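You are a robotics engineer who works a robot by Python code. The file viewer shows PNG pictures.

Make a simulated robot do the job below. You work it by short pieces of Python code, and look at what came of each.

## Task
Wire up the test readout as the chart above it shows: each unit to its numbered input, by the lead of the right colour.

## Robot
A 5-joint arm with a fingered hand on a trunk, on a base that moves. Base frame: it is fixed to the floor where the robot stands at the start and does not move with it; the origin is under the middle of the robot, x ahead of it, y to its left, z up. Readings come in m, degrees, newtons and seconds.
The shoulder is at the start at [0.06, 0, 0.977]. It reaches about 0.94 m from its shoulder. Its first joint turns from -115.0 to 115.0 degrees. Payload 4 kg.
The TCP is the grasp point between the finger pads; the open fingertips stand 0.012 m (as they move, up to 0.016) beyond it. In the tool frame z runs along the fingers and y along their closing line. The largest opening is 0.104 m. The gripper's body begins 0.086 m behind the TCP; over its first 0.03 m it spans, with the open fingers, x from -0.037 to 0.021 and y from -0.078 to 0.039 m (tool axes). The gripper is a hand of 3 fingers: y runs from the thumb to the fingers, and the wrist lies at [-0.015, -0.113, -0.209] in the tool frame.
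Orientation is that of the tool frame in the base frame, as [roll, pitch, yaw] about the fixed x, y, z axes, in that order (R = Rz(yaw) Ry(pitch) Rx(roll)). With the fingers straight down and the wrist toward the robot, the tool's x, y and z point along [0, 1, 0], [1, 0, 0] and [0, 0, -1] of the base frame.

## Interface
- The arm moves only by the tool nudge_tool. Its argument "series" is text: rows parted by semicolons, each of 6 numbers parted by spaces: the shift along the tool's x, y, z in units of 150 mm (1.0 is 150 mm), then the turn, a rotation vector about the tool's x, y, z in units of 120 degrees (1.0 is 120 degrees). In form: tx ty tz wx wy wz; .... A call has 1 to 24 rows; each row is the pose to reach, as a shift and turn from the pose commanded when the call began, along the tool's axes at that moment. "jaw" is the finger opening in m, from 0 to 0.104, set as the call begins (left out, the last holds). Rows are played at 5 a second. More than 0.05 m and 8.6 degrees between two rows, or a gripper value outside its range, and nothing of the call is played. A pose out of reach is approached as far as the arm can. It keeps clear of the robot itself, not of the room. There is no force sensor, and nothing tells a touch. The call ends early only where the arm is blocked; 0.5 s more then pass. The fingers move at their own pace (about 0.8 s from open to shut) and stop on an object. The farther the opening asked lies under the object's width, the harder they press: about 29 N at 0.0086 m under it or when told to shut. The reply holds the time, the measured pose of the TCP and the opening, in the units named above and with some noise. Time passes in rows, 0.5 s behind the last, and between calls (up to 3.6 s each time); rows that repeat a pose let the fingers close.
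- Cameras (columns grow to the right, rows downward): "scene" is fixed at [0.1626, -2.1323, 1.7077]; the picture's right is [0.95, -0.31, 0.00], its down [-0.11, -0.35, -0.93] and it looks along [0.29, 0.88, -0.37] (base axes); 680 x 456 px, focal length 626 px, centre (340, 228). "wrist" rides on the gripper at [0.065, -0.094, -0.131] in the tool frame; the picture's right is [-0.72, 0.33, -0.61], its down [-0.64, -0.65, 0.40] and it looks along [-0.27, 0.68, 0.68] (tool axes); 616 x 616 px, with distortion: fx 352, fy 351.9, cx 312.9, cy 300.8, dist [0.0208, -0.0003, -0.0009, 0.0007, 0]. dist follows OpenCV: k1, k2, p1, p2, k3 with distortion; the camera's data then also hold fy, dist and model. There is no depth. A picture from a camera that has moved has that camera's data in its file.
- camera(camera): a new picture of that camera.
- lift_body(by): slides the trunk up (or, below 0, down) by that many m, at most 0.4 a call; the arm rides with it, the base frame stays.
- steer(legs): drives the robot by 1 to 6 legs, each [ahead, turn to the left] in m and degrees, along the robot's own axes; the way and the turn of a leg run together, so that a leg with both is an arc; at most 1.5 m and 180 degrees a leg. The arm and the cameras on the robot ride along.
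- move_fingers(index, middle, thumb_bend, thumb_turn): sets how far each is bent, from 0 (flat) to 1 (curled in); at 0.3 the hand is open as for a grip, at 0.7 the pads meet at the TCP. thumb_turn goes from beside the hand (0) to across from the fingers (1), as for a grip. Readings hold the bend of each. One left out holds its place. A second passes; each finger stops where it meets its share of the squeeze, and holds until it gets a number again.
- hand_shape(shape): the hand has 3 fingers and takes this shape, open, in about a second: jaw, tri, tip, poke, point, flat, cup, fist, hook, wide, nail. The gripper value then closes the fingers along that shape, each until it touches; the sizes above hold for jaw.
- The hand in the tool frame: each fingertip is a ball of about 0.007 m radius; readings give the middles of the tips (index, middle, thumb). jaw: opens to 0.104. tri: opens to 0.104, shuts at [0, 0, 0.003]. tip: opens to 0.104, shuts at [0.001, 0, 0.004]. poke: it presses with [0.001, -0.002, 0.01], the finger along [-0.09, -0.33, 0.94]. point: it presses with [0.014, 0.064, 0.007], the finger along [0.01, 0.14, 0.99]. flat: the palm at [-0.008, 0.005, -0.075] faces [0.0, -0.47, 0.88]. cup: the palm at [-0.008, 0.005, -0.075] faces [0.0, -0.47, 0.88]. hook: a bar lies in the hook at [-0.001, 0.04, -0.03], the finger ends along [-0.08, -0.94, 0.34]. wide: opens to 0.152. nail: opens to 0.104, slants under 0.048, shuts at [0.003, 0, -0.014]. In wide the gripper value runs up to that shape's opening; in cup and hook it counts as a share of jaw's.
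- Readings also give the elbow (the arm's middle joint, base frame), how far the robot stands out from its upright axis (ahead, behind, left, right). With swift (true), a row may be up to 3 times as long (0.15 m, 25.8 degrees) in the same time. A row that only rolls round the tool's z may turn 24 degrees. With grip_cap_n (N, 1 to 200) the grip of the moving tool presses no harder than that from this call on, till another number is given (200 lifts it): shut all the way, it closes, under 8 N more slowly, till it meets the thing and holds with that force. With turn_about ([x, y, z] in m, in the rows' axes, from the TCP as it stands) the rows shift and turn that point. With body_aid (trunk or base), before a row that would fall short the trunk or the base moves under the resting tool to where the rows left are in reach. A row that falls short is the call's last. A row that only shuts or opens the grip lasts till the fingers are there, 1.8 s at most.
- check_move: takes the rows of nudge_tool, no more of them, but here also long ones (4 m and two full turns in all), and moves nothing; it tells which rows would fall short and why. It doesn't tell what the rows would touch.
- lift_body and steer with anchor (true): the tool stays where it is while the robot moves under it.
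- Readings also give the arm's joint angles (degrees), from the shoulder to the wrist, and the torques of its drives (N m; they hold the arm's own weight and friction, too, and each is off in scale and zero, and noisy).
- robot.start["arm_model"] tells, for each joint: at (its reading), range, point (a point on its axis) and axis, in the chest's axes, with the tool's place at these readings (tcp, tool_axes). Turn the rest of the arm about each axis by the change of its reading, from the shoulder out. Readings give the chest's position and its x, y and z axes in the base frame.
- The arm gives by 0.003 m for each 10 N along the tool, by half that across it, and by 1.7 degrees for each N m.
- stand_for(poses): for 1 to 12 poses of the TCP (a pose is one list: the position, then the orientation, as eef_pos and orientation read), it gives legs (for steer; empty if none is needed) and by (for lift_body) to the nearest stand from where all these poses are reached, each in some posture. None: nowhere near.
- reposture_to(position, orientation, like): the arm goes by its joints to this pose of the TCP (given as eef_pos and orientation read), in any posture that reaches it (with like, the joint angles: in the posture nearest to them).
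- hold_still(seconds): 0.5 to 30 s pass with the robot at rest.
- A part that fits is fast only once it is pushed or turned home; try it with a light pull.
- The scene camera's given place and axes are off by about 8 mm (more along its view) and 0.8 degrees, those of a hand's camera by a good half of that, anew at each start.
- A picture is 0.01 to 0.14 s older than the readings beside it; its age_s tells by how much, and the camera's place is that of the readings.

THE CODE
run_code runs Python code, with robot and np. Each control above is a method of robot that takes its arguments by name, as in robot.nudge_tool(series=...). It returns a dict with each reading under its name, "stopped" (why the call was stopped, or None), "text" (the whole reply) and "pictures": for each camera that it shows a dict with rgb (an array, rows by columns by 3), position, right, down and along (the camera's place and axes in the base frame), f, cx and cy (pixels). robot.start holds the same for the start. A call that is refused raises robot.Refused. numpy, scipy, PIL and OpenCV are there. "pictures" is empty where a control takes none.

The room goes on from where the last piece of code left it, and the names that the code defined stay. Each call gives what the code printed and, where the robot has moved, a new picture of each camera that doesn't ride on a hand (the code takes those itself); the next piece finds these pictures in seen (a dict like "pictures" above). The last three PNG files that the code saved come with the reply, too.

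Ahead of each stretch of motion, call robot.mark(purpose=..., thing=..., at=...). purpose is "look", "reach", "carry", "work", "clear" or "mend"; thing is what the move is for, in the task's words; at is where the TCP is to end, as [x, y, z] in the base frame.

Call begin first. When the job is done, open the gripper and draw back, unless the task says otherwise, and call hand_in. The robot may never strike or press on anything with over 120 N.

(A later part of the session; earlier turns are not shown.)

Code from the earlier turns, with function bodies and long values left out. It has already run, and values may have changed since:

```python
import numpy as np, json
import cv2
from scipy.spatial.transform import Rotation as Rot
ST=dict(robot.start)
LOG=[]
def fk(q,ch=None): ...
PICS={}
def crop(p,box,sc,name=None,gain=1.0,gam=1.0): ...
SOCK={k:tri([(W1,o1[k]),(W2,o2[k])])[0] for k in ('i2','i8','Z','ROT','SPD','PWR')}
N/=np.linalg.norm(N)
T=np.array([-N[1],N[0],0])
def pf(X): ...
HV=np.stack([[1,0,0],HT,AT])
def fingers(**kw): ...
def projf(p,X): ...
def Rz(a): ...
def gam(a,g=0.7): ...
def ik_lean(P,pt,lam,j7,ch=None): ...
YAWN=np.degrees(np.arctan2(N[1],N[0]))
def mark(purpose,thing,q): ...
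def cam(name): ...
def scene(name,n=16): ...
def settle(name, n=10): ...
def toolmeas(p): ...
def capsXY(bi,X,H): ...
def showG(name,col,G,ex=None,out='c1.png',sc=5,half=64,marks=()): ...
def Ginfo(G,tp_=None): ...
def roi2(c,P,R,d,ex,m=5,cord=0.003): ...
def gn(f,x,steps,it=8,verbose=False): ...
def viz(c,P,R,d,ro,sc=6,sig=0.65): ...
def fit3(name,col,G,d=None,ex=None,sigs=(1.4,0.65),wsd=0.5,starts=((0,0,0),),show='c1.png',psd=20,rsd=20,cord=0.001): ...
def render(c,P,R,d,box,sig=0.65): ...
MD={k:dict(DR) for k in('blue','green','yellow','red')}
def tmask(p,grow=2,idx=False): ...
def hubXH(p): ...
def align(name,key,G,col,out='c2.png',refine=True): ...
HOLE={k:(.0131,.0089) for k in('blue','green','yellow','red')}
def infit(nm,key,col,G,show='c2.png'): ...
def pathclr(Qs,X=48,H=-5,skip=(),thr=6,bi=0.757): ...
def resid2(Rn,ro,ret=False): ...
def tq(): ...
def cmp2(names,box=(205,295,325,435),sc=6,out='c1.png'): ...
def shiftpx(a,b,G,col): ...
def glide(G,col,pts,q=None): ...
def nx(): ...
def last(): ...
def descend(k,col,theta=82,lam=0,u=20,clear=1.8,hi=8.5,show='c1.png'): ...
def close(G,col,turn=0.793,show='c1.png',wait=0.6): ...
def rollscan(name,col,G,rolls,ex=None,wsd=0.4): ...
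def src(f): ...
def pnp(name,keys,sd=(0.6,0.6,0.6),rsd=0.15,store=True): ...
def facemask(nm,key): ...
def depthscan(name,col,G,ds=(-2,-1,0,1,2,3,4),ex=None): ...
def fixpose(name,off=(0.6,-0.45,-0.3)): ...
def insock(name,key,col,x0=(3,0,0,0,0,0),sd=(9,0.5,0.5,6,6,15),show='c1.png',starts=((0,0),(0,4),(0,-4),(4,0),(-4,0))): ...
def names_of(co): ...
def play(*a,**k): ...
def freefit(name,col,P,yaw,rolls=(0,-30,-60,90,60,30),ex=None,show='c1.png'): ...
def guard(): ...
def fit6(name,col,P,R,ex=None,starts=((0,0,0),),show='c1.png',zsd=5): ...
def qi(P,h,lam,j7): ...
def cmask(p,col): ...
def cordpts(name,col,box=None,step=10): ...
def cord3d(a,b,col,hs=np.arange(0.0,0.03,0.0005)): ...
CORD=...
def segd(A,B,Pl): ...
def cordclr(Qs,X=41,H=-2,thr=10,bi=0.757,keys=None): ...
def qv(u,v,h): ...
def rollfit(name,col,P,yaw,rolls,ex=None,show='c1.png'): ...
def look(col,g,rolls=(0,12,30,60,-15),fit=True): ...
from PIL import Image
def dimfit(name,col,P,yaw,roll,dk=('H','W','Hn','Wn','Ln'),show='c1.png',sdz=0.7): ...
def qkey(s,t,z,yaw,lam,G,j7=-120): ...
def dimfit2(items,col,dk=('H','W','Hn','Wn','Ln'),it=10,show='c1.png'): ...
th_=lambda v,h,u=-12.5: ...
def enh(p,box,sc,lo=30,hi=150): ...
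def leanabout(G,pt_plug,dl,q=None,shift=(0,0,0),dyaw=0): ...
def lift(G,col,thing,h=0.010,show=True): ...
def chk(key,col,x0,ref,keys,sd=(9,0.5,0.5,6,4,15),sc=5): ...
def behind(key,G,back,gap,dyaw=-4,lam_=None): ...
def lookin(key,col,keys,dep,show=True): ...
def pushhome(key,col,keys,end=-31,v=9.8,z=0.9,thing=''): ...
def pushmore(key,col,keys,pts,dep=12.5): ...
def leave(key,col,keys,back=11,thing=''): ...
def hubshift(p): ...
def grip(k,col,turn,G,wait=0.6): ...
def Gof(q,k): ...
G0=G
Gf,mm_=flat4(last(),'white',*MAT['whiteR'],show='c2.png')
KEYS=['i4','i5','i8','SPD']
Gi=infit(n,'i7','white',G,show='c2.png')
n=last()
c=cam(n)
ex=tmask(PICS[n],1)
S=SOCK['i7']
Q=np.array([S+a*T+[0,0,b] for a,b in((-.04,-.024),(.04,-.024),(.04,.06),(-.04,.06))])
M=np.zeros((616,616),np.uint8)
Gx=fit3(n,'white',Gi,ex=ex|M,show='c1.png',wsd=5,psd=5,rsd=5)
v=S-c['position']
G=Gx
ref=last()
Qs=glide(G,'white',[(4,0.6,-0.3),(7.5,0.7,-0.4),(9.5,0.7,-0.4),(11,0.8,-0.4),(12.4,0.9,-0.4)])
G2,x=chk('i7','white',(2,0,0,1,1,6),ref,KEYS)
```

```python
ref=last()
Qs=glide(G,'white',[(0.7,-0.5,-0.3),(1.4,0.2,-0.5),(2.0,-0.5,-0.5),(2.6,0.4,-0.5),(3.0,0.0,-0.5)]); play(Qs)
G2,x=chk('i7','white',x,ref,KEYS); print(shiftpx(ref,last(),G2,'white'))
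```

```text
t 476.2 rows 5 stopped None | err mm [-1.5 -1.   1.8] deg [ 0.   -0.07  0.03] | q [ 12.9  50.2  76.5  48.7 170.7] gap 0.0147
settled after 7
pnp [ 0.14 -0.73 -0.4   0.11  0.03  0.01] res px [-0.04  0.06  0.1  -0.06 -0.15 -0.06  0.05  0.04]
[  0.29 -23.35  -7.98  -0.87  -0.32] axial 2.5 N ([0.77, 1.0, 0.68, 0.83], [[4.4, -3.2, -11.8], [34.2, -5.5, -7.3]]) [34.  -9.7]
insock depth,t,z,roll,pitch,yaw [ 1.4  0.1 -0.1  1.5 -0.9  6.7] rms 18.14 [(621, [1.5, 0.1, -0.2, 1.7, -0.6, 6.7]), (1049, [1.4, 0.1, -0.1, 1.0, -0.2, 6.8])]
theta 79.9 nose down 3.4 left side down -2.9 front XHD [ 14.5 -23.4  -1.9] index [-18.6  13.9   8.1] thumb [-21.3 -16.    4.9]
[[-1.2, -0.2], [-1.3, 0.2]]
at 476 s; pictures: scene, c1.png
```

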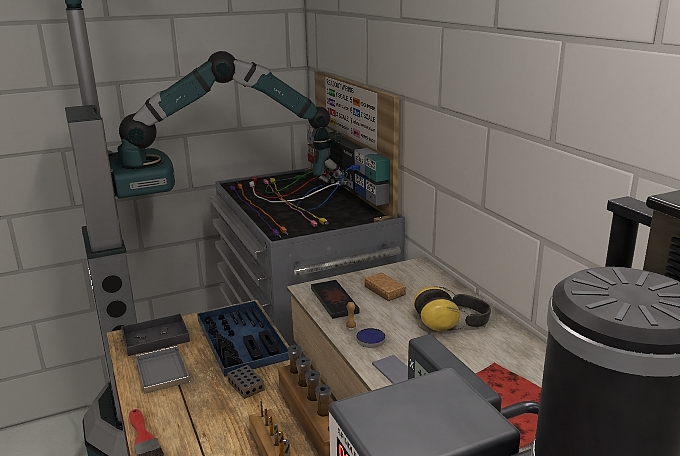

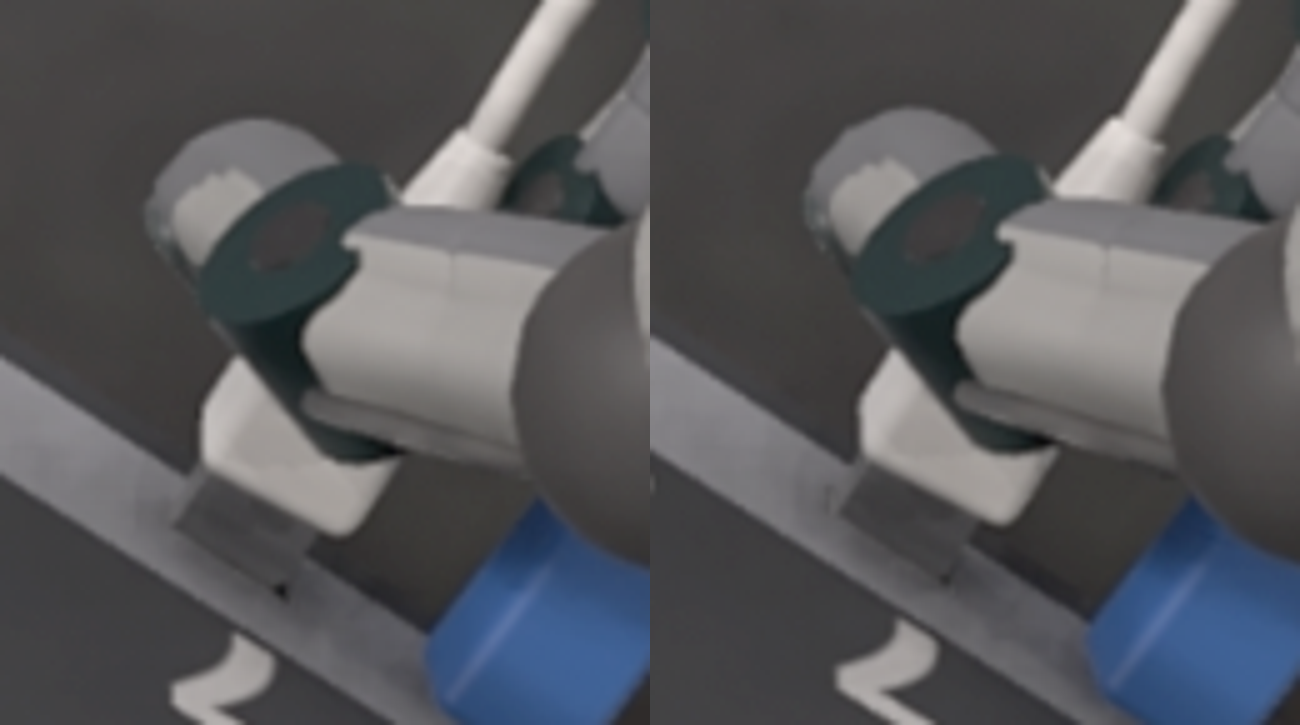

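```python
ref=last()
Qs=glide(G,'white',[(0.2,0.8,-0.1),(0.4,1.6,-0.2),(0.7,2.4,-0.3)]); play(Qs)
G2,x=chk('i7','white',x,ref,KEYS); print(shiftpx(ref,last(),G2,'white'))
```

```text
t 476.9 rows 3 stopped None | err mm [-0.5 -2.5  1.2] deg [ 0.01 -0.07 -0.23] | q [ 12.7  50.3  76.3  48.8 170.9] gap 0.0147
settled after 3
pnp [-0.27 -0.06 -0.05  0.08  0.01 -0.  ] res px [-0.08  0.01  0.17  0.01 -0.13 -0.04  0.05  0.01]
[ -0.55 -23.29  -8.04  -0.95  -0.32] axial 2.9 N ([0.77, 1.0, 0.68, 0.83], [[4.4, -3.2, -11.8], [33.6, -4.3, -8.5]]) [33.9 -9.4]
insock depth,t,z,roll,pitch,yaw [ 1.9  0.2 -0.1  3.1 -0.6  4.8] rms 18.13 [(351, [1.8, 0.3, -0.1, 2.0, -0.7, 4.8]), (1322, [1.8, 0.3, -0.1, 1.5, -0.6, 4.8])]
theta 81.7 nose down 3.8 left side down -4.4 front XHD [ 15.4 -23.   -2.4] index [-18.6  14.4   7.2] thumb [-21.5 -14.9   5.9]
[[-0.5, 0.4], [-0.5, -0.7]]
at 477 s; pictures: scene, c1.png
```

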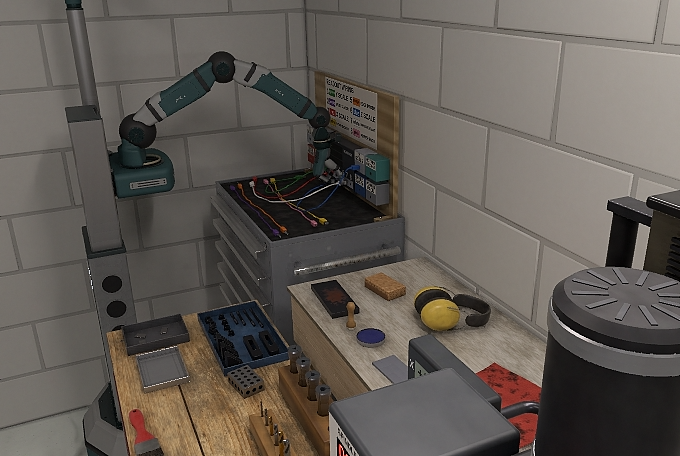

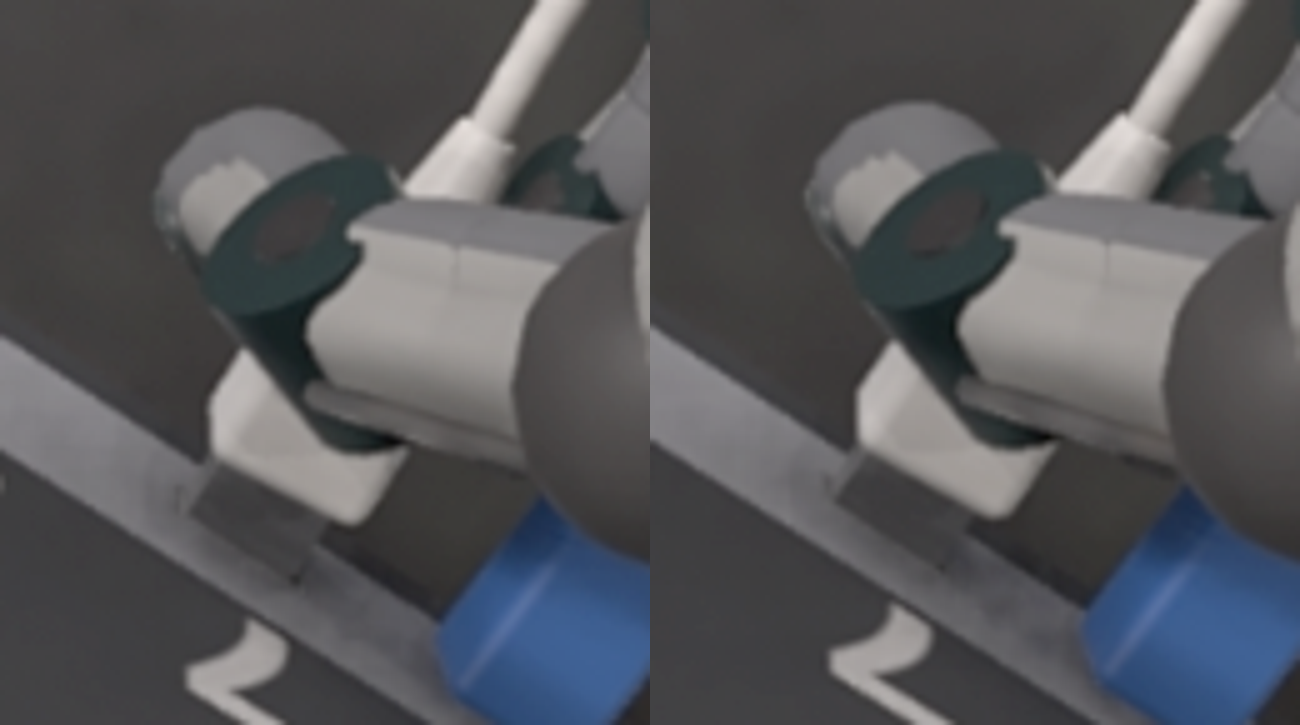

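```python
ref=last()
Qs=glide(G,'white',[(0.3,0.8,-0.1),(0.7,1.5,-0.2),(1.2,2.0,-0.3)]); play(Qs)
G2,x=chk('i7','white',x,ref,KEYS); print(shiftpx(ref,last(),G2,'white'))
```

```text
t 478.0 rows 3 stopped None | err mm [-0.   0.4  1.4] deg [-0.   -0.12  0.09] | q [ 12.4  50.5  75.9  48.9 170.7] gap 0.0223
settled after 2
pnp [-0.44 -1.12 -0.66  0.07  0.02 -0.  ] res px [-0.04  0.03  0.09 -0.07 -0.13 -0.04  0.04  0.02]
[  1.13 -23.2   -7.15  -0.33  -0.21] axial 0.2 N ([0.73, 1.0, 0.69, 0.75], [[6.0, 3.0, 1.0], [42.2, -1.6, -8.1]]) [42.1 -4.3]
insock depth,t,z,roll,pitch,yaw [  1.8  -0.8  -0.1  -0.8 -11.8   3.5] rms 18.72 [(15413, [0.9, -0.9, -0.1, 1.6, -4.3, 4.8]), (16075, [0.9, -0.9, -0.1, 1.2, -4.3, 4.9])]
theta 83.8 nose down -7.4 left side down -0.4 front XHD [ 20.3 -20.6  -1.5] index [-22.   16.8   0.2] thumb [-20.2 -19.7   9.4]
[[-3.6, -0.6], [2.7, -1.9]]
at 478 s; pictures: scene, c1.png
```

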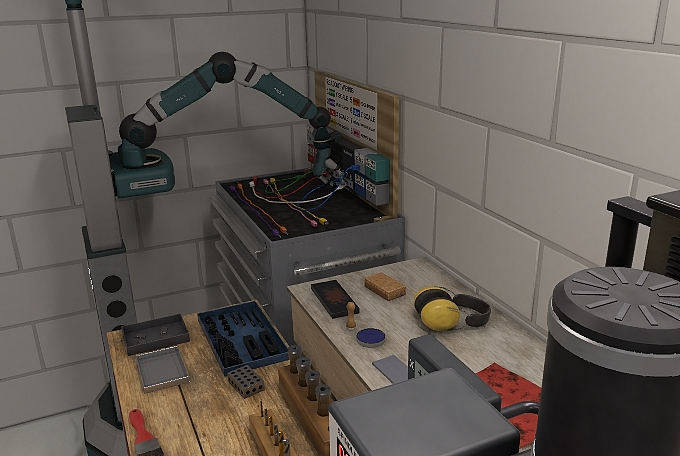

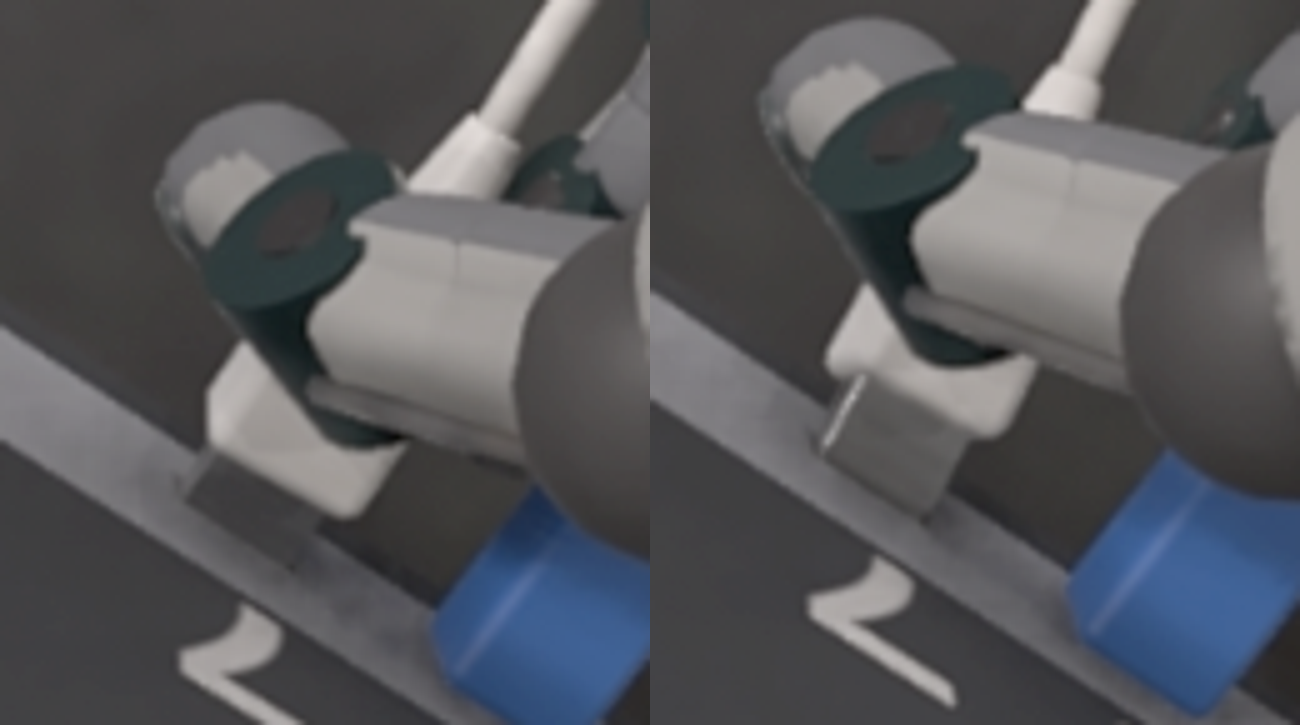

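```python
ref=last(); n=nx(); p=settle(n); crop(p,(150,230,400,480),4,'c1.png',gam=0.65); sc_=scene('sD',n=24); crop(sc_,(305,160,365,205),18,'c2.png',gam=0.7)
print(shiftpx(ref,n,G2,'white')); print(ST['text'][:1500])
```

```text
settled after 2
[[0.0, 0.0], [0.0, 0.0]]
time_s: 478.0
eef_pos: [0.7925, -0.1149, 1.0254]
orientation: [-138.5, -0.7, -86.8]
finger_gap: 0.0223
shape: fingers
bend: [0.73, 1.0, 0.69, 0.75]
fingertips: [[0.006, 0.003, -0.001], [-0.0101, -0.0066, -0.0565], [0.0422, -0.0062, -0.0055]]
joint angles: [12.4, 50.5, 0.0, 75.9, 0.0, 48.9, 170.7]
joint torques: [1.13, -23.2, -1.3, -7.15, -0.12, -0.33, -0.21]
elbow: [0.4334, -0.0679, 1.437]
joints allow a turn about the tool's z of: [0.0, 0.0]
trunk travel left (down, up): [-0.764, 0.226]
robot x, y, heading: [0.0897, -0.0432, 6.2]
stands out: [0.705, 0.286, 0.326, 0.326]
chest position: [0.0875, -0.0447, 1.2505]
chest axes: [[0.9937, 0.112, 0.0001], [-0.112, 0.9937, 0.0], [-0.0001, 0.0, 1.0]]
at 478 s; pictures: c1.png, c2.png
```

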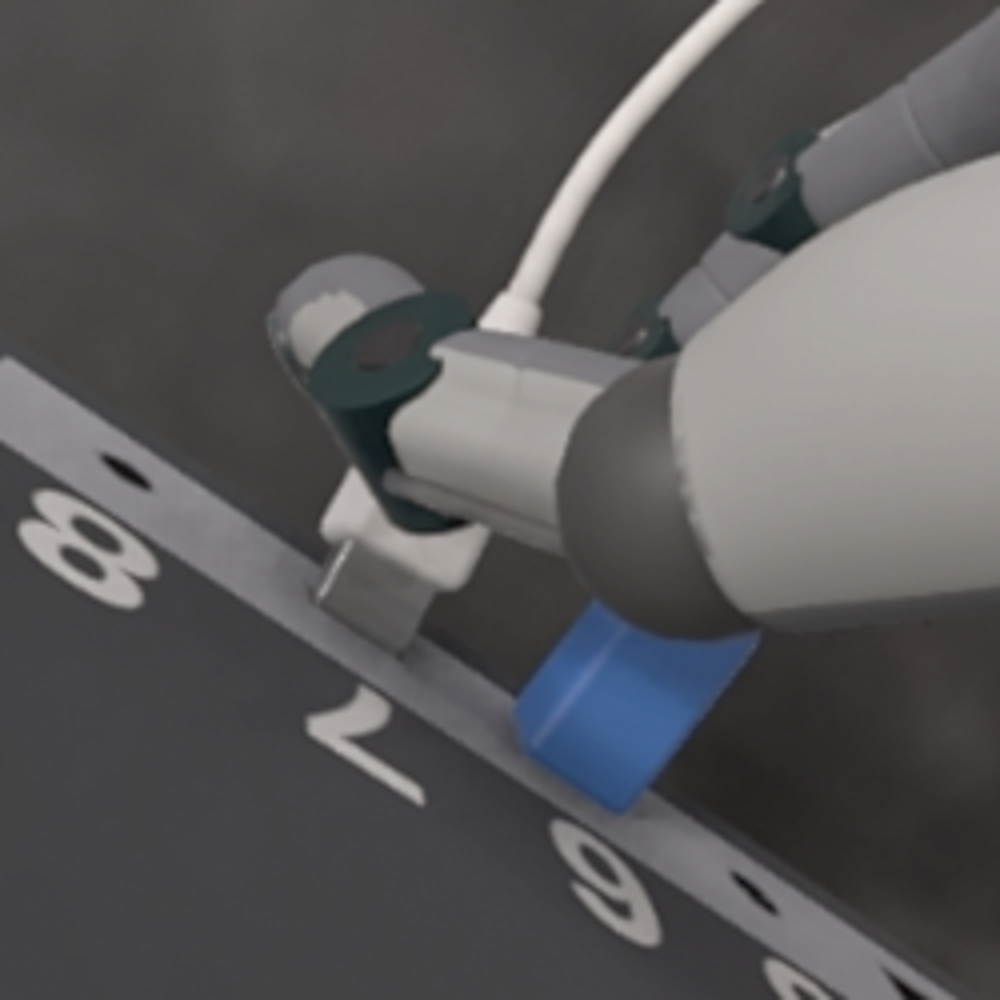

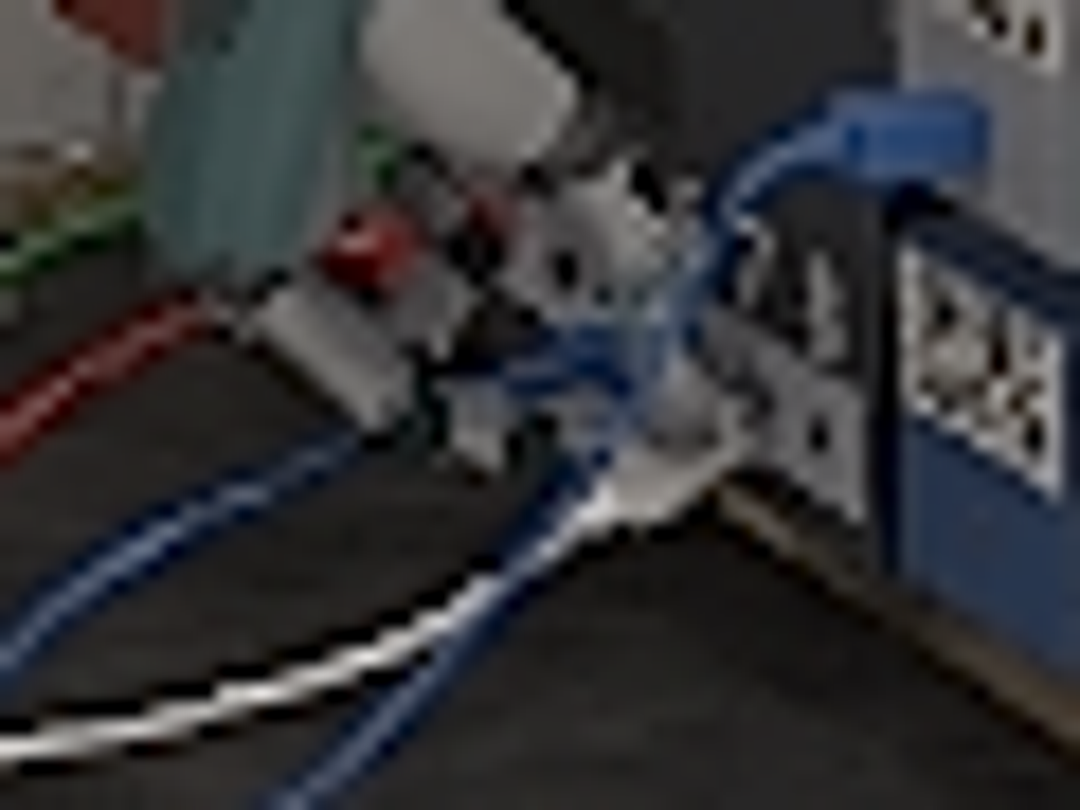

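```python
n=last(); pnp(n,KEYS)
def hangfit(name,key,col,starts,sd=(1.5,0.6,1.0,10,20,15),show='c1.png',exx=None):
    c=cam(name); d=MD[col]; ex=tmask(PICS[name],1)|facemask(name,key); S=SOCK[key]; res=[]
    if exx is not None: ex=ex|exx
    def po(x):
        R=Rz(YAWN)@Rot.from_euler('ZYX',[x[5],x[4],x[3]],degrees=True).as_matrix(); return S+(x[1]*T+[0,0,x[2]])/1000+R[:,0]*(x[0]/1000-d['Ln']),R
    st=[.2,.2,.4,.8,.8,.5]
    for x0 in starts:
        x0=np.array(x0,float); pri=lambda x:(x-x0)/np.array(sd)*40
        ro=roi2(c,*po(x0),d,ex,m=9,cord=0.001); x,_,_=gn(lambda x:np.r_[resid2(render(c,*po(x),d,ro['box'],1.4),ro),pri(x)*2],x0,st,it=8)
        ro=roi2(c,*po(x),d,ex,m=5,cord=0.001); x,cost,_=gn(lambda x:np.r_[resid2(render(c,*po(x),d,ro['box'],0.65),ro),pri(x)],x,st,it=12); res.append((np.sqrt(cost/ro['I'].size),x,ro)); print(x.round(1),'rms %.2f'%res[-1][0])
    cost,x,ro=min(res,key=lambda a:a[0]); Pt,Rt=toolmeas(PICS[name]); P,R=po(x); Gn=(Rt.T@(P-Pt),Rt.T@R); Ginfo(Gn,np.array(PICS[name]['st']['fingertips']))
    if show: Image.fromarray(viz(c,P,R,d,ro,sc=6)).save(show)
    return Gn,x,(P,R)
Gh,xh,Wh=hangfit(n,'i7','white',[(1,0,0,0,p_,0) for p_ in (-20,-28,-36)])
showG(n,'white',Gh,None,'c2.png',sc=5,half=64)
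# side view
a=np.array(crop(sc_,(305,160,365,205),18,gam=0.7)).copy(); d=MD['white']
for e_ in [((-d['L'],y_,z_),(0,y_,z_)) for y_ in (-d['W']/2,d['W']/2) for z_ in (-d['H']/2,d['H']/2)]+[((-.08,0,0),(d['Ln'],0,0))]:
    uv=(projf(sc_,np.array([Wh[0]+Wh[1]@np.array(v) for v in e_]))+0.5-[305,160])*18; cv2.line(a,tuple(uv[0].astype(int).tolist()),tuple(uv[1].astype(int).tolist()),(0,255,255),1)
for k in ('i8','i7','i6'): cv2.circle(a,tuple(((projf(sc_,SOCK[k])[0]+0.5-[305,160])*18).astype(int).tolist()),5,(255,255,0),1)
Image.fromarray(a).save('c3.png')
```

```text
pnp [-0.44 -1.12 -0.66  0.07  0.02 -0.  ] res px [-0.05  0.03  0.09 -0.07 -0.13 -0.04  0.05  0.02]
[  0.9   0.3  -0.4  -0.3 -25.9   6.5] rms 18.81
[  0.8   0.3  -0.3  -0.3 -26.5   6.4] rms 19.00
[  0.6   0.3  -0.2  -0.5 -27.8   6.2] rms 19.22
theta 81.2 nose down -21.6 left side down -1.0 front XHD [ 19.6 -20.1   0.7] index [-19.4  17.1   7. ] thumb [-17.  -19.2  16.5]
at 478 s; pictures: c1.png, c2.png, c3.png
```

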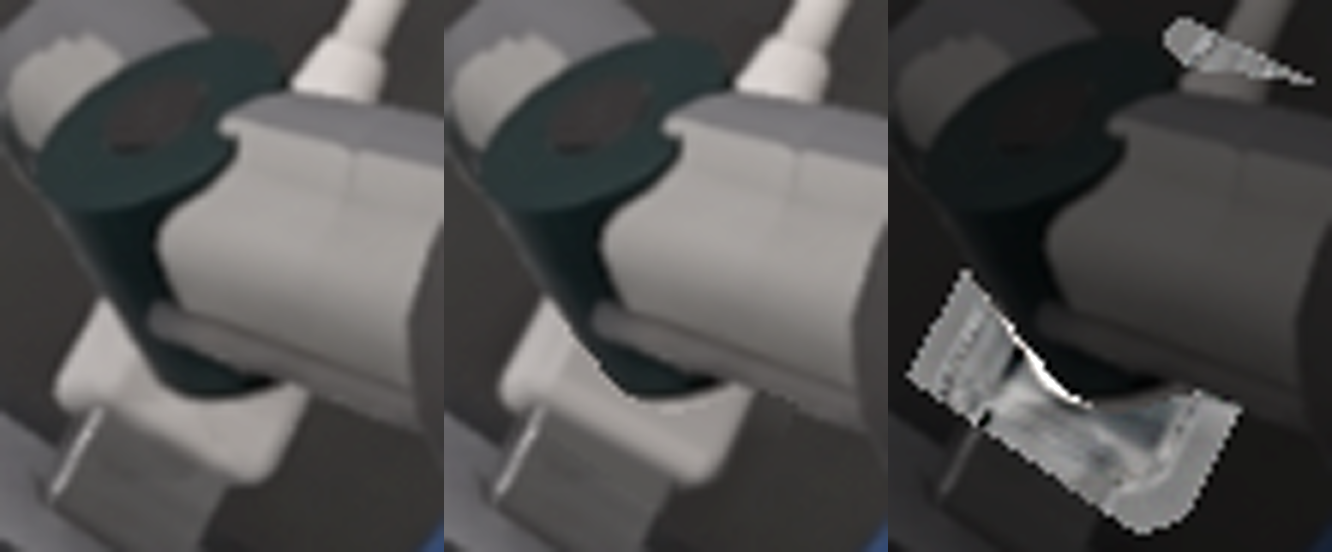

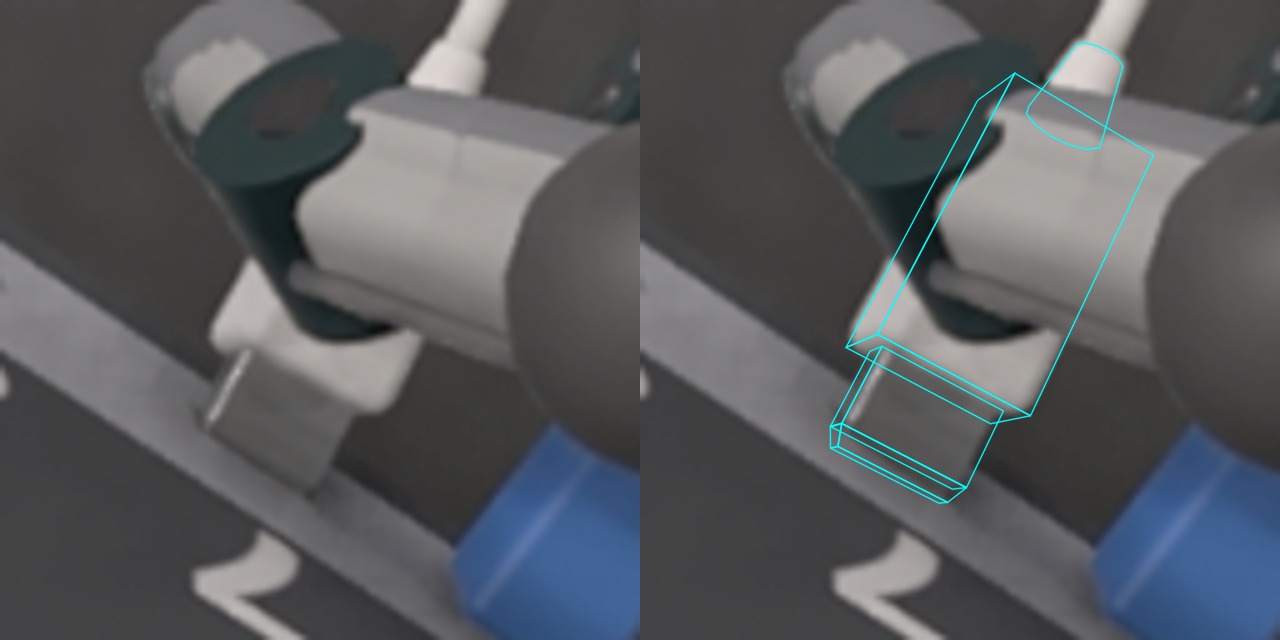

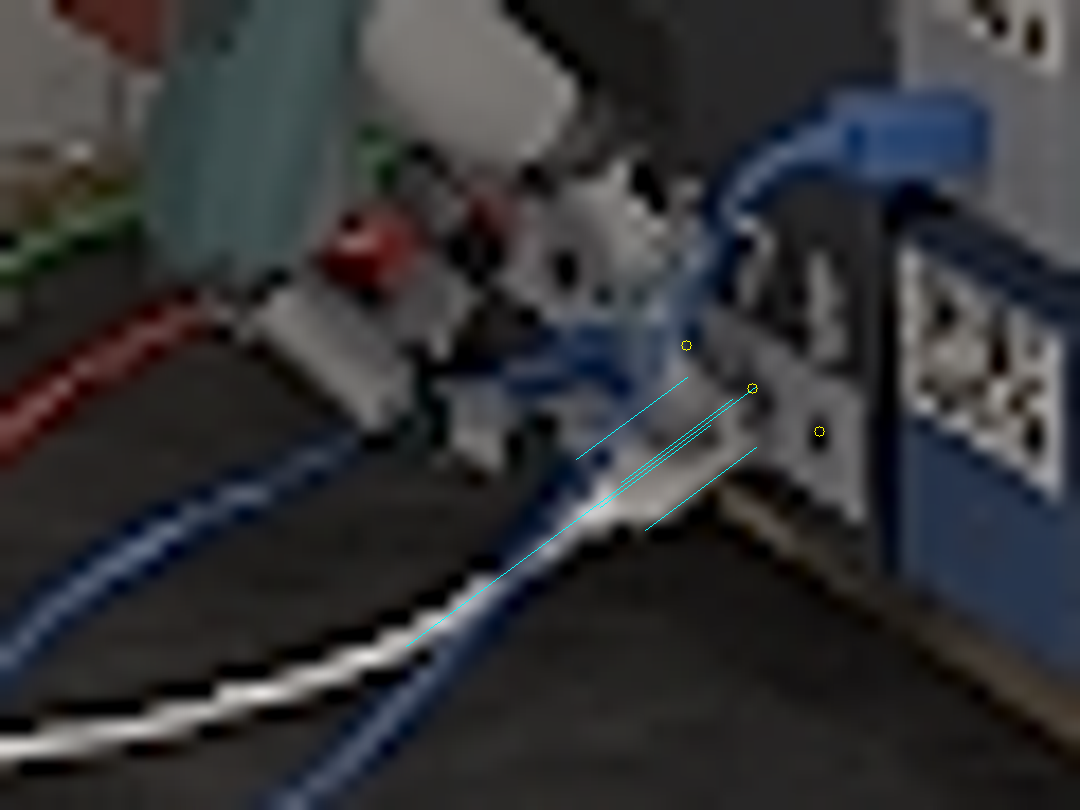

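```python
prev=None
for l in LOG:
    if l['time_s']<285: continue
    tp_=(np.array(l['fingertips'])[[0,2]]@HV.T*1000).round(0).astype(int); key_=(tuple(l['bend']),tp_.tobytes())
    if key_!=prev: print(l['time_s'],l['bend'][0],l['bend'][2:],tp_[0],tp_[1],'gap',round(l['finger_gap']*1000,1),'pf',(pf(np.array(l['eef_pos']))*1000).round(0).astype(int),'J6',l['joint torques'][5])
    prev=key_
```

```text
5 -96 975] J6 0.32
289.9 0.75 [0.66, 0.78] [ 4 -3 -7] [36 -4 -6] gap 16.3 pf [-55 -97 968] J6 -0.36
291.5 0.75 [0.75, 0.81] [ 6 -2 -5] [36  1 -5] gap 15.7 pf [-54 -97 964] J6 -0.1
292.2 0.75 [0.74, 0.79] [ 5  0 -6] [37  1 -6] gap 16.4 pf [-54 -97 964] J6 -0.28
293.5 0.74 [0.81, 0.85] [ 4 -1 -4] [33  4 -3] gap 14.0 pf [-55 -95 965] J6 0.3
294.1 0.75 [0.71, 0.83] [ 5 -2 -6] [35 -1 -7] gap 13.9 pf [-55 -96 962] J6 -0.41
294.9 0.75 [0.68, 0.8] [ 5  0 -4] [36  0 -8] gap 16.0 pf [-56 -97 964] J6 -0.02
296.7 0.75 [0.65, 0.81] [ 6  0 -6] [35  2 -7] gap 14.6 pf [-55 -96 975] J6 -0.28
298.1 0.75 [0.76, 0.74] [ 6  0 -6] [43 -3 -7] gap 23.0 pf [-55 -96 975] J6 -0.26
304.3 0.75 [0.71, 0.8] [ 6  0 -6] [34 -7 -6] gap 13.5 pf [ -47 -134  980] J6 -0.29
306.2 0.75 [0.71, 0.79] [ 6  0 -6] [34 -7 -6] gap 13.5 pf [ -50 -110  974] J6 -0.23
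307.1 0.75 [0.68, 0.81] [ 6  0 -6] [32 -8 -6] gap 11.5 pf [ -50 -110  974] J6 -0.29
309.2 0.72 [0.68, 0.81] [4 3 2] [30 -9 -7] gap 15.2 pf [-56 -98 970] J6 -0.01
310.8 0.74 [0.67, 0.79] [ 4  0 -1] [ 34 -11  -8] gap 17.9 pf [ -55 -100  968] J6 -0.28
312.3 0.75 [0.73, 0.74] [ 5 -2 -6] [42 -7 -8] gap 21.7 pf [-56 -99 968] J6 -0.28
312.8 0.75 [0.75, 0.75] [ 6 -2 -7] [42 -7 -8] gap 21.6 pf [-56 -99 965] J6 -0.34
314.1 0.75 [0.68, 0.86] [ 4 -1 -4] [27 -6 -6] gap 8.8 pf [-56 -99 965] J6 -0.12
314.7 0.75 [0.73, 0.86] [ 4 -1 -4] [28 -5 -5] gap 8.9 pf [ -56 -100  965] J6 -0.15
315.7 0.74 [0.73, 0.86] [ 4 -1 -4] [28 -5 -5] gap 8.9 pf [-58 -98 976] J6 -0.22
320.3 0.74 [0.73, 0.86] [ 4 -1 -4] [28 -3 -4] gap 8.8 pf [-318 -268 1036] J6 0.48
324.9 0.74 [0.74, 0.86] [ 4 -1 -4] [28 -2 -4] gap 8.7 pf [-116  -94  968] J6 -0.3
325.8 0.75 [0.8, 0.73] [ 4 -2 -7] [44  6 -7] gap 25.0 pf [-116  -94  968] J6 -0.23
326.7 0.75 [0.79, 0.71] [ 5 -1 -6] [45  6 -7] gap 25.4 pf [-119  -90  973] J6 -0.21
327.6 0.75 [0.75, 0.75] [ 5 -1 -6] [41 -6 -8] gap 21.2 pf [-119  -90  973] J6 -0.25
333.5 0.75 [0.72, 0.76] [ 5 -1 -6] [41 -5 -8] gap 21.2 pf [-121  -49  974] J6 -0.18
341.2 0.75 [0.72, 0.76] [ 5 -2 -4] [41 -5 -8] gap 21.4 pf [-124  -89  974] J6 -0.23
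342.2 0.75 [0.72, 0.76] [ 4 -2 -6] [41 -5 -8] gap 22.2 pf [-124  -89  974] J6 -0.32
343.5 0.76 [0.7, 0.78] [ 6 -2 -8] [34 -7 -7] gap 15.0 pf [-124  -89  974] J6 -0.31
345.4 0.75 [0.71, 0.77] [ 6 -1 -5] [35 -7 -6] gap 16.0 pf [-126  -84  964] J6 -0.28
346.7 0.75 [0.69, 0.82] [ 4 -1 -6] [ 33 -11  -7] gap 13.3 pf [-127  -84  964] J6 -0.29
347.3 0.75 [0.68, 0.81] [ 5 -1 -6] [32 -7 -7] gap 13.2 pf [-127  -84  964] J6 -0.2
348.3 0.75 [0.68, 0.81] [ 5 -1 -6] [32 -6 -6] gap 13.2 pf [-125  -84  973] J6 -0.22
352.3 0.75 [0.67, 0.81] [ 6  0 -4] [32 -5 -6] gap 13.2 pf [ -26  -17 1027] J6 -0.84
353.0 0.75 [0.68, 0.81] [ 6  0 -4] [32 -4 -7] gap 13.2 pf [ -26  -16 1028] J6 -0.96
354.0 0.75 [0.68, 0.84] [ 7 -3 -5] [33 -8 -8] gap 11.8 pf [ -26  -14 1029] J6 -1.7
355.1 0.74 [0.73, 0.82] [ 6  2 -3] [31 -4 -5] gap 12.5 pf [ -24  -16 1028] J6 -0.7
356.7 0.75 [0.71, 0.83] [ 4 -1 -5] [31 -3 -6] gap 12.4 pf [ -22  -17 1029] J6 -1.16
358.8 0.75 [0.72, 0.83] [ 4 -1 -5] [31 -3 -5] gap 12.5 pf [ -11  -18 1030] J6 -1.5
360.1 0.75 [0.72, 0.68] [ 5  1 -6] [ 49  -1 -11] gap 29.9 pf [  -8  -17 1030] J6 -0.27
362.8 0.75 [0.74, 0.75] [ 4 -2 -4] [42 -5 -8] gap 21.7 pf [ -27  -20 1024] J6 -0.68
364.5 0.75 [0.74, 0.75] [ 4 -1 -6] [42 -5 -8] gap 22.3 pf [ -46  -19 1024] J6 -0.52
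365.5 0.75 [0.71, 0.86] [ 4 -1 -6] [23 -7 -3] gap 5.6 pf [ -46  -20 1024] J6 -0.48
367.3 0.76 [0.73, 0.85] [ 5 -2 -7] [25 -3 -3] gap 5.8 pf [ -34  -20 1025] J6 -3.09
368.3 0.75 [0.71, 0.85] [ 5 -2 -5] [25 -8 -5] gap 5.9 pf [ -41  -20 1026] J6 -0.34
369.3 0.75 [0.72, 0.74] [ 5 -2 -5] [39 -6 -7] gap 19.4 pf [ -41  -20 1026] J6 -0.41
372.8 0.75 [0.74, 0.75] [ 5 -2 -5] [39 -7 -8] gap 19.7 pf [-202 -355  980] J6 -0.15
375.1 0.75 [0.68, 0.82] [ 5  0 -5] [33 -6 -6] gap 12.7 pf [-202 -353  963] J6 -0.26
375.7 0.75 [0.72, 0.81] [ 6  0 -6] [32 -4 -6] gap 12.8 pf [-202 -353  963] J6 -0.18
376.7 0.75 [0.74, 0.82] [ 6  0 -6] [33 -3 -6] gap 12.7 pf [-202 -355  972] J6 -0.19
380.8 0.75 [0.75, 0.82] [ 6  0 -6] [33 -3 -6] gap 12.7 pf [ -41  -77 1026] J6 -0.33
382.5 0.75 [0.75, 0.82] [ 5  0 -6] [34 -2 -5] gap 12.8 pf [ -28  -78 1027] J6 -0.67
383.4 0.74 [0.74, 0.84] [ 5 -1 -3] [32 -2 -4] gap 11.3 pf [ -28  -78 1027] J6 -0.63
384.4 0.75 [0.74, 0.86] [ 6  0 -5] [33 -2 -5] gap 12.0 pf [ -28  -78 1027] J6 -0.66
385.8 0.74 [0.77, 0.87] [ 6  0 -5] [32  0 -5] gap 11.3 pf [ -24  -79 1030] J6 -1.32
386.6 0.75 [0.77, 0.87] [ 6  0 -5] [32  0 -5] gap 11.3 pf [ -25  -78 1029] J6 -1.45
387.6 0.74 [0.77, 0.87] [ 6  0 -5] [32  0 -5] gap 11.3 pf [ -22  -78 1032] J6 -1.95
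390.9 0.74 [0.78, 0.87] [ 6  0 -3] [31  2 -2] gap 11.9 pf [ -14  -79 1032] J6 -3.39
391.6 0.75 [0.77, 0.87] [ 6 -1 -5] [31  1 -5] gap 11.9 pf [ -15  -80 1030] J6 -1.48
392.9 0.73 [0.38, 0.64] [ 6  0 -1] [ 55 -13 -19] gap 38.4 pf [ -14  -78 1029] J6 -0.21
394.0 0.75 [0.39, 0.66] [ 6 -1 -5] [ 54 -13 -19] gap 37.4 pf [ -46  -84 1027] J6 -0.46
395.0 0.75 [0.71, 0.86] [ 6 -1 -5] [25 -7 -4] gap 6.3 pf [ -46  -84 1027] J6 -0.41
397.5 0.74 [0.73, 0.82] [ 5 -1 -3] [29  0 -3] gap 9.1 pf [ -38  -82 1026] J6 -3.13
398.6 0.75 [0.69, 0.84] [ 4  0 -4] [ 27 -10  -5] gap 9.9 pf [ -32  -83 1029] J6 -2.8
399.6 0.75 [0.72, 0.86] [ 4 -2 -7] [25 -5 -4] gap 6.1 pf [ -41  -81 1027] J6 -0.35
400.6 0.75 [0.73, 0.74] [ 6 -1 -5] [39 -7 -7] gap 19.4 pf [ -41  -81 1027] J6 -0.4
404.0 0.75 [0.76, 0.75] [ 6 -1 -5] [40 -8 -8] gap 19.6 pf [-245 -396  980] J6 -0.24
406.5 0.75 [0.72, 0.84] [ 6 -1 -5] [32 -5 -5] gap 11.9 pf [-244 -398  964] J6 -0.48
407.5 0.75 [0.75, 0.84] [ 6 -1 -5] [33 -2 -5] gap 12.6 pf [-244 -398  964] J6 -0.29
408.5 0.75 [0.76, 0.84] [ 6 -1 -5] [33 -1 -5] gap 12.0 pf [-245 -397  973] J6 -0.1
413.5 0.75 [0.77, 0.84] [ 6 -1 -5] [33 -1 -4] gap 11.9 pf [ -38   55 1028] J6 -0.29
415.3 0.75 [0.78, 0.85] [ 6  1 -4] [33  2 -4] gap 12.1 pf [ -22   54 1029] J6 -0.85
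417.0 0.76 [0.83, 0.82] [ 5 -3 -9] [34  8 -3] gap 17.9 pf [ -15   54 1029] J6 -0.39
418.1 0.75 [0.79, 0.82] [ 5  0 -4] [32  6 -3] gap 13.5 pf [ -19   54 1028] J6 -0.19
418.7 0.75 [0.81, 0.84] [ 5 -1 -5] [32  6 -3] gap 13.7 pf [ -19   54 1028] J6 -0.22
419.7 0.75 [0.72, 0.79] [ 5 -1 -5] [33 -9 -6] gap 14.2 pf [ -19   54 1028] J6 -0.27
421.2 0.75 [0.7, 0.79] [ 4 -1 -6] [33 -9 -6] gap 14.2 pf [-30  23 964] J6 -0.36
422.5 0.75 [0.73, 0.91] [ 4 -1 -6] [21 -3 -2] gap 1.9 pf [-30  23 964] J6 -0.22
424.6 0.75 [0.7, 0.92] [ 5 -1 -4] [17 -9 -3] gap 0.3 pf [-109   40  965] J6 -0.18
425.7 0.75 [0.7, 0.76] [ 6 -1 -6] [38 -7 -6] gap 18.1 pf [-109   41  965] J6 -0.25
427.0 0.75 [0.73, 0.76] [ 6 -1 -6] [40 -7 -8] gap 20.0 pf [-96  65 977] J6 -0.39
427.9 0.75 [0.74, 0.73] [ 6 -1 -6] [45 -5 -9] gap 25.1 pf [-96  65 977] J6 -0.31
440.8 0.75 [0.74, 0.76] [ 6 -1 -6] [40 -7 -7] gap 20.6 pf [-74  34 979] J6 -0.38
443.3 0.75 [0.72, 0.81] [ 6 -1 -6] [33 -4 -5] gap 12.8 pf [-76  35 965] J6 -0.43
443.9 0.75 [0.75, 0.8] [ 5 -1 -7] [35  2 -5] gap 15.9 pf [-75  35 965] J6 -0.23
445.1 0.75 [0.77, 0.79] [ 6 -1 -5] [37  4 -5] gap 16.7 pf [-75  34 973] J6 -0.31
446.0 0.75 [0.74, 0.76] [ 6 -1 -5] [40 -5 -8] gap 20.3 pf [-75  34 973] J6 -0.39
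460.6 0.75 [0.74, 0.76] [ 5 -2 -6] [40 -5 -8] gap 20.4 pf [-76  35 962] J6 -0.38
461.8 0.75 [0.72, 0.8] [ 5 -1 -6] [34 -3 -5] gap 14.5 pf [-75  36 963] J6 -0.16
462.4 0.75 [0.74, 0.81] [ 4  0 -6] [34 -3 -5] gap 14.6 pf [-75  36 963] J6 -0.08
463.4 0.77 [0.65, 0.81] [  5  -4 -10] [ 33 -10 -10] gap 14.3 pf [-77  35 971] J6 -0.34
464.1 0.77 [0.67, 0.83] [  5  -5 -11] [34 -6 -9] gap 14.6 pf [-77  36 971] J6 -0.39
465.6 0.77 [0.48, 0.83] [  5  -5 -11] [34 -6 -9] gap 14.6 pf [-77  36 971] J6 -0.39
470.4 0.77 [0.48, 0.83] [  4  -3 -12] [34 -6 -9] gap 14.7 pf [-320 -310 1013] J6 -0.42
475.2 0.77 [0.68, 0.83] [  4  -3 -12] [34 -6 -9] gap 14.7 pf [ -32 -206 1026] J6 -0.64
476.2 0.77 [0.68, 0.83] [  4  -3 -12] [34 -6 -7] gap 14.7 pf [ -30 -206 1027] J6 -0.87
476.9 0.77 [0.68, 0.83] [  4  -3 -12] [34 -4 -8] gap 14.7 pf [ -28 -206 1026] J6 -0.95
478.0 0.73 [0.69, 0.75] [6 3 1] [42 -2 -8] gap 22.3 pf [ -26 -200 1025] J6 -0.33
at 478 s; pictures: none, as the robot has not moved
```

```python
n=last(); c=cam(n); Image.fromarray(gam(PICS[n]['rgb'],0.7)).save('c2.png')
box=(275,155,365,225); k_=12; a=np.array(crop(sc_,box,k_,gam=0.7)).copy()
for key,col_ in (('blue i6',(0,255,255)),('blue Z',(255,255,0))):
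    for uv in (projf(sc_,CORD[key])+0.5-box[:2])*k_: cv2.circle(a,tuple(uv.astype(int).tolist()),4,col_,1)
P_,R_=toolmeas(PICS[n])
for nm,A,B,r in capsXY(0.735,42,-3):
    if nm[:3] in('idx','mid','th1'):
        uv=(projf(sc_,np.array([P_+R_@HV.T@np.array(v)/1000 for v in (A,B)]))+0.5-box[:2])*k_; cv2.line(a,tuple(uv[0].astype(int).tolist()),tuple(uv[1].astype(int).tolist()),(255,0,255),1); print(nm,((pf(P_+R_@HV.T@np.array(A)/1000)-pf(SOCK['i7']))*1000).round(0),((pf(P_+R_@HV.T@np.array(B)/1000)-pf(SOCK['i7']))*1000).round(0),r)
Image.fromarray(a).save('c1.png')
Pw,Rw=Wh
def qhang(lam,u=-19.5,w=0,v=17,j7=170.7): return ik_lean(Pw+Rw@np.array([u,v,w])/1000,HV.T@np.array([5.2,-1.3,-5.4])/1000,lam,j7)[0]
for lam_ in (-12,-8,-4,0,4):
    q=qhang(lam_); P_,R_=fk(q); Gq=(R_.T@(Pw-P_),R_.T@Rw); print(lam_,q.round(1)); Ginfo(Gq,np.array([[5.2,-1.3,-5.4],[0,0,0],[34,-4,-5.5]])@HV/1000); print('  ',pathclr([q],41,-5,skip=('whiteR',),thr=12),cordclr([q],41,-5,thr=8))
```

```text
idx1 [-26.  15.  -4.] [-43.  14.  -0.] 7.2
idx2 [-43.  14.  -0.] [-67.  12.   8.] 8.3
idx3 [-67.  12.   8.] [-100.   12.   39.] 9.5
th1 [-26. -22.   1.] [-32. -15.  20.] 8.8
mid2 [-43.  34.  27.] [-62.  39.   7.] 9
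mid3 [-62.  39.   7.] [-104.   43.   38.] 9.8
-12 [ 12.5  64.4  50.2  77.5 170.7]
theta 78.0 nose down -37.2 left side down 4.1 front XHD [ 18.7 -19.1 -18.4] index [-19.5  17.   -0. ] thumb [-22.1 -11.8  -0.5]
   [(-0.8, 'mid2', 'boot i6', 0), (-0.6, 'flange', 'units', 0), (2.2, 'th3', 'units', 0), (2.7, 'idx1', 'in i6', 0), (5.0, 'mid3', 'boot i6', 0), (5.2, 'mid2', 'in i6', 0), (5.3, 'idx2', 'boot i6', 0), (6.3, 'idx1', 'boot i6', 0), (7.4, 'th2', 'units', 0), (7.7, 'cam', 'units', 0), (8.3, 'idx2', 'in i6', 0)] [(-2.0, 'mid3', 'blue i6', 0), (-1.2, 'mid2', 'blue i6', 0)]
-8 [ 12.5  60.5  57.7  69.8 170.7]
theta 79.0 nose down -33.5 left side down 2.8 front XHD [ 18.9 -20.  -17. ] index [-19.5  17.    0. ] thumb [-21.8 -11.8  -0.1]
   [(-1.5, 'mid2', 'boot i6', 0), (2.7, 'idx1', 'in i6', 0), (5.3, 'idx2', 'boot i6', 0), (5.7, 'mid2', 'in i6', 0), (6.1, 'mid3', 'boot i6', 0), (6.4, 'idx1', 'boot i6', 0), (6.5, 'th3', 'units', 0), (8.6, 'idx2', 'in i6', 0), (9.1, 'flange', 'units', 0), (11.7, 'th2', 'units', 0)] [(-4.1, 'mid3', 'blue i6', 0), (-3.3, 'mid2', 'blue i6', 0)]
-4 [ 12.5  57.3  64.2  62.5 170.7]
theta 79.8 nose down -29.7 left side down 1.6 front XHD [ 19.  -20.7 -15.5] index [-19.5  17.    0. ] thumb [-21.6 -11.9   0.4]
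   [(-2.2, 'mid2', 'boot i6', 0), (2.8, 'idx1', 'in i6', 0), (5.5, 'idx2', 'boot i6', 0), (6.3, 'mid2', 'in i6', 0), (6.6, 'idx1', 'boot i6', 0), (7.1, 'mid3', 'boot i6', 0), (8.9, 'idx2', 'in i6', 0), (10.8, 'th3', 'units', 0)] [(-6.1, 'mid3', 'blue i6', 0), (-5.3, 'mid2', 'blue i6', 0)]
0 [ 12.5  54.5  70.   55.5 170.7]
theta 80.5 nose down -25.9 left side down 0.3 front XHD [ 19.1 -21.4 -14. ] index [-19.5  17.   -0. ] thumb [-21.3 -11.9   0.8]
   [(-2.8, 'mid2', 'boot i6', 0), (2.9, 'idx1', 'in i6', 0), (5.7, 'idx2', 'boot i6', 0), (6.9, 'idx1', 'boot i6', 0), (7.1, 'mid2', 'in i6', 0), (7.8, 'mid3', 'boot i6', 0), (9.2, 'idx2', 'in i6', 0)] [(-7.7, 'mid3', 'blue i6', 0), (-6.9, 'mid2', 'blue i6', 0)]
4 [ 12.5  52.2  75.2  48.7 170.7]
theta 81.1 nose down -22.1 left side down -1.0 front XHD [ 19.2 -21.9 -12.5] index [-19.5  17.   -0. ] thumb [-21.1 -11.9   1.3]
   [(-3.2, 'mid2', 'boot i6', 0), (3.0, 'idx1', 'in i6', 0), (6.0, 'idx2', 'boot i6', 0), (7.2, 'idx1', 'boot i6', 0), (8.0, 'mid2', 'in i6', 0), (8.4, 'mid3', 'boot i6', 0), (9.5, 'idx2', 'in i6', 0)] [(-7.9, 'mid3', 'blue i6', 0), (-7.2, 'mid2', 'blue i6', 0)]
at 478 s; pictures: c2.png, c1.png
```

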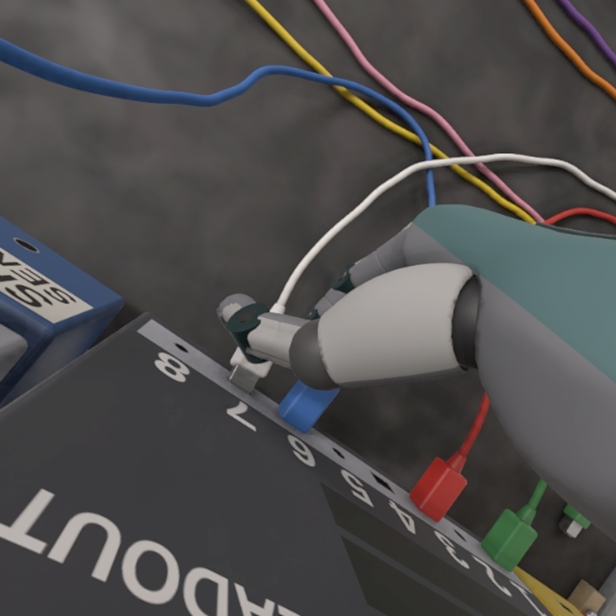

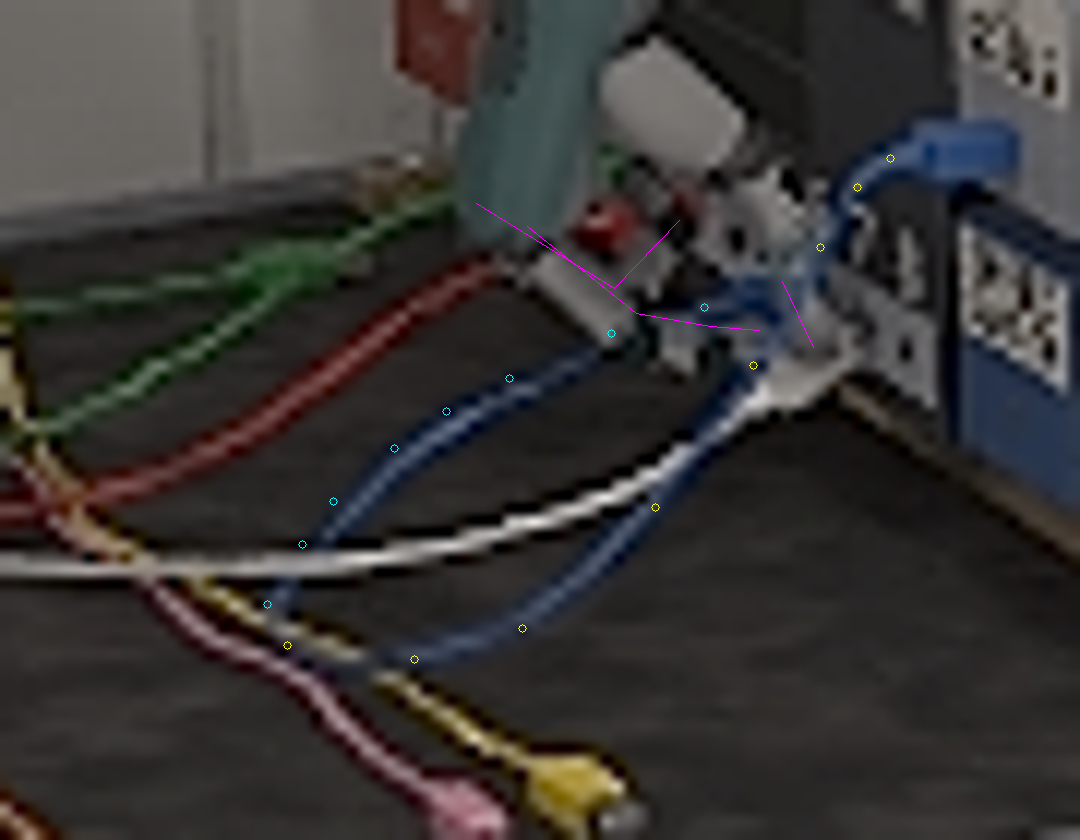

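```python
ref=last(); mark('mend','white lead, plug hanging at input 7',qhang(0,-18,1.5))
fingers(index=0.757,thumb_bend=0.705,thumb_turn=0.675); n=nx(); p=settle(n); pnp(n,KEYS); print(hubXH(p),tq())
Gh,xh,Wh=hangfit(n,'i7','white',[xh],show=None); cmp2([ref,n],box=(195,290,325,435),sc=5)
```

```text
bend [0.75, 1.0, 0.75, 0.76] stopped None gap 0.0197 
 tips tool [[4.9, -4.4, -2.4], [-10.1, -6.6, -56.5], [40.1, -9.9, -2.1]] 
 XHD [[4.9, -2.1, -4.6], [-10.1, 28.7, -49.1], [40.1, -6.6, -7.6]]
settled after 3
pnp [-0.5  -1.22 -0.63  0.06  0.02 -0.01] res px [-0.07  0.    0.13 -0.03 -0.14 -0.06  0.05  0.02]
[40.1 -5.4] [  0.82 -22.92  -6.94  -0.39  -0.16]
[  0.9   0.3  -0.8  -1.  -26.8   6.3] rms 18.66
theta 81.4 nose down -22.4 left side down -0.4 front XHD [ 19.1 -20.2   1.1] index [-12.4  16.8  11.2] thumb [-12.  -18.6  14.5]
at 479 s; pictures: scene, c1.png
```

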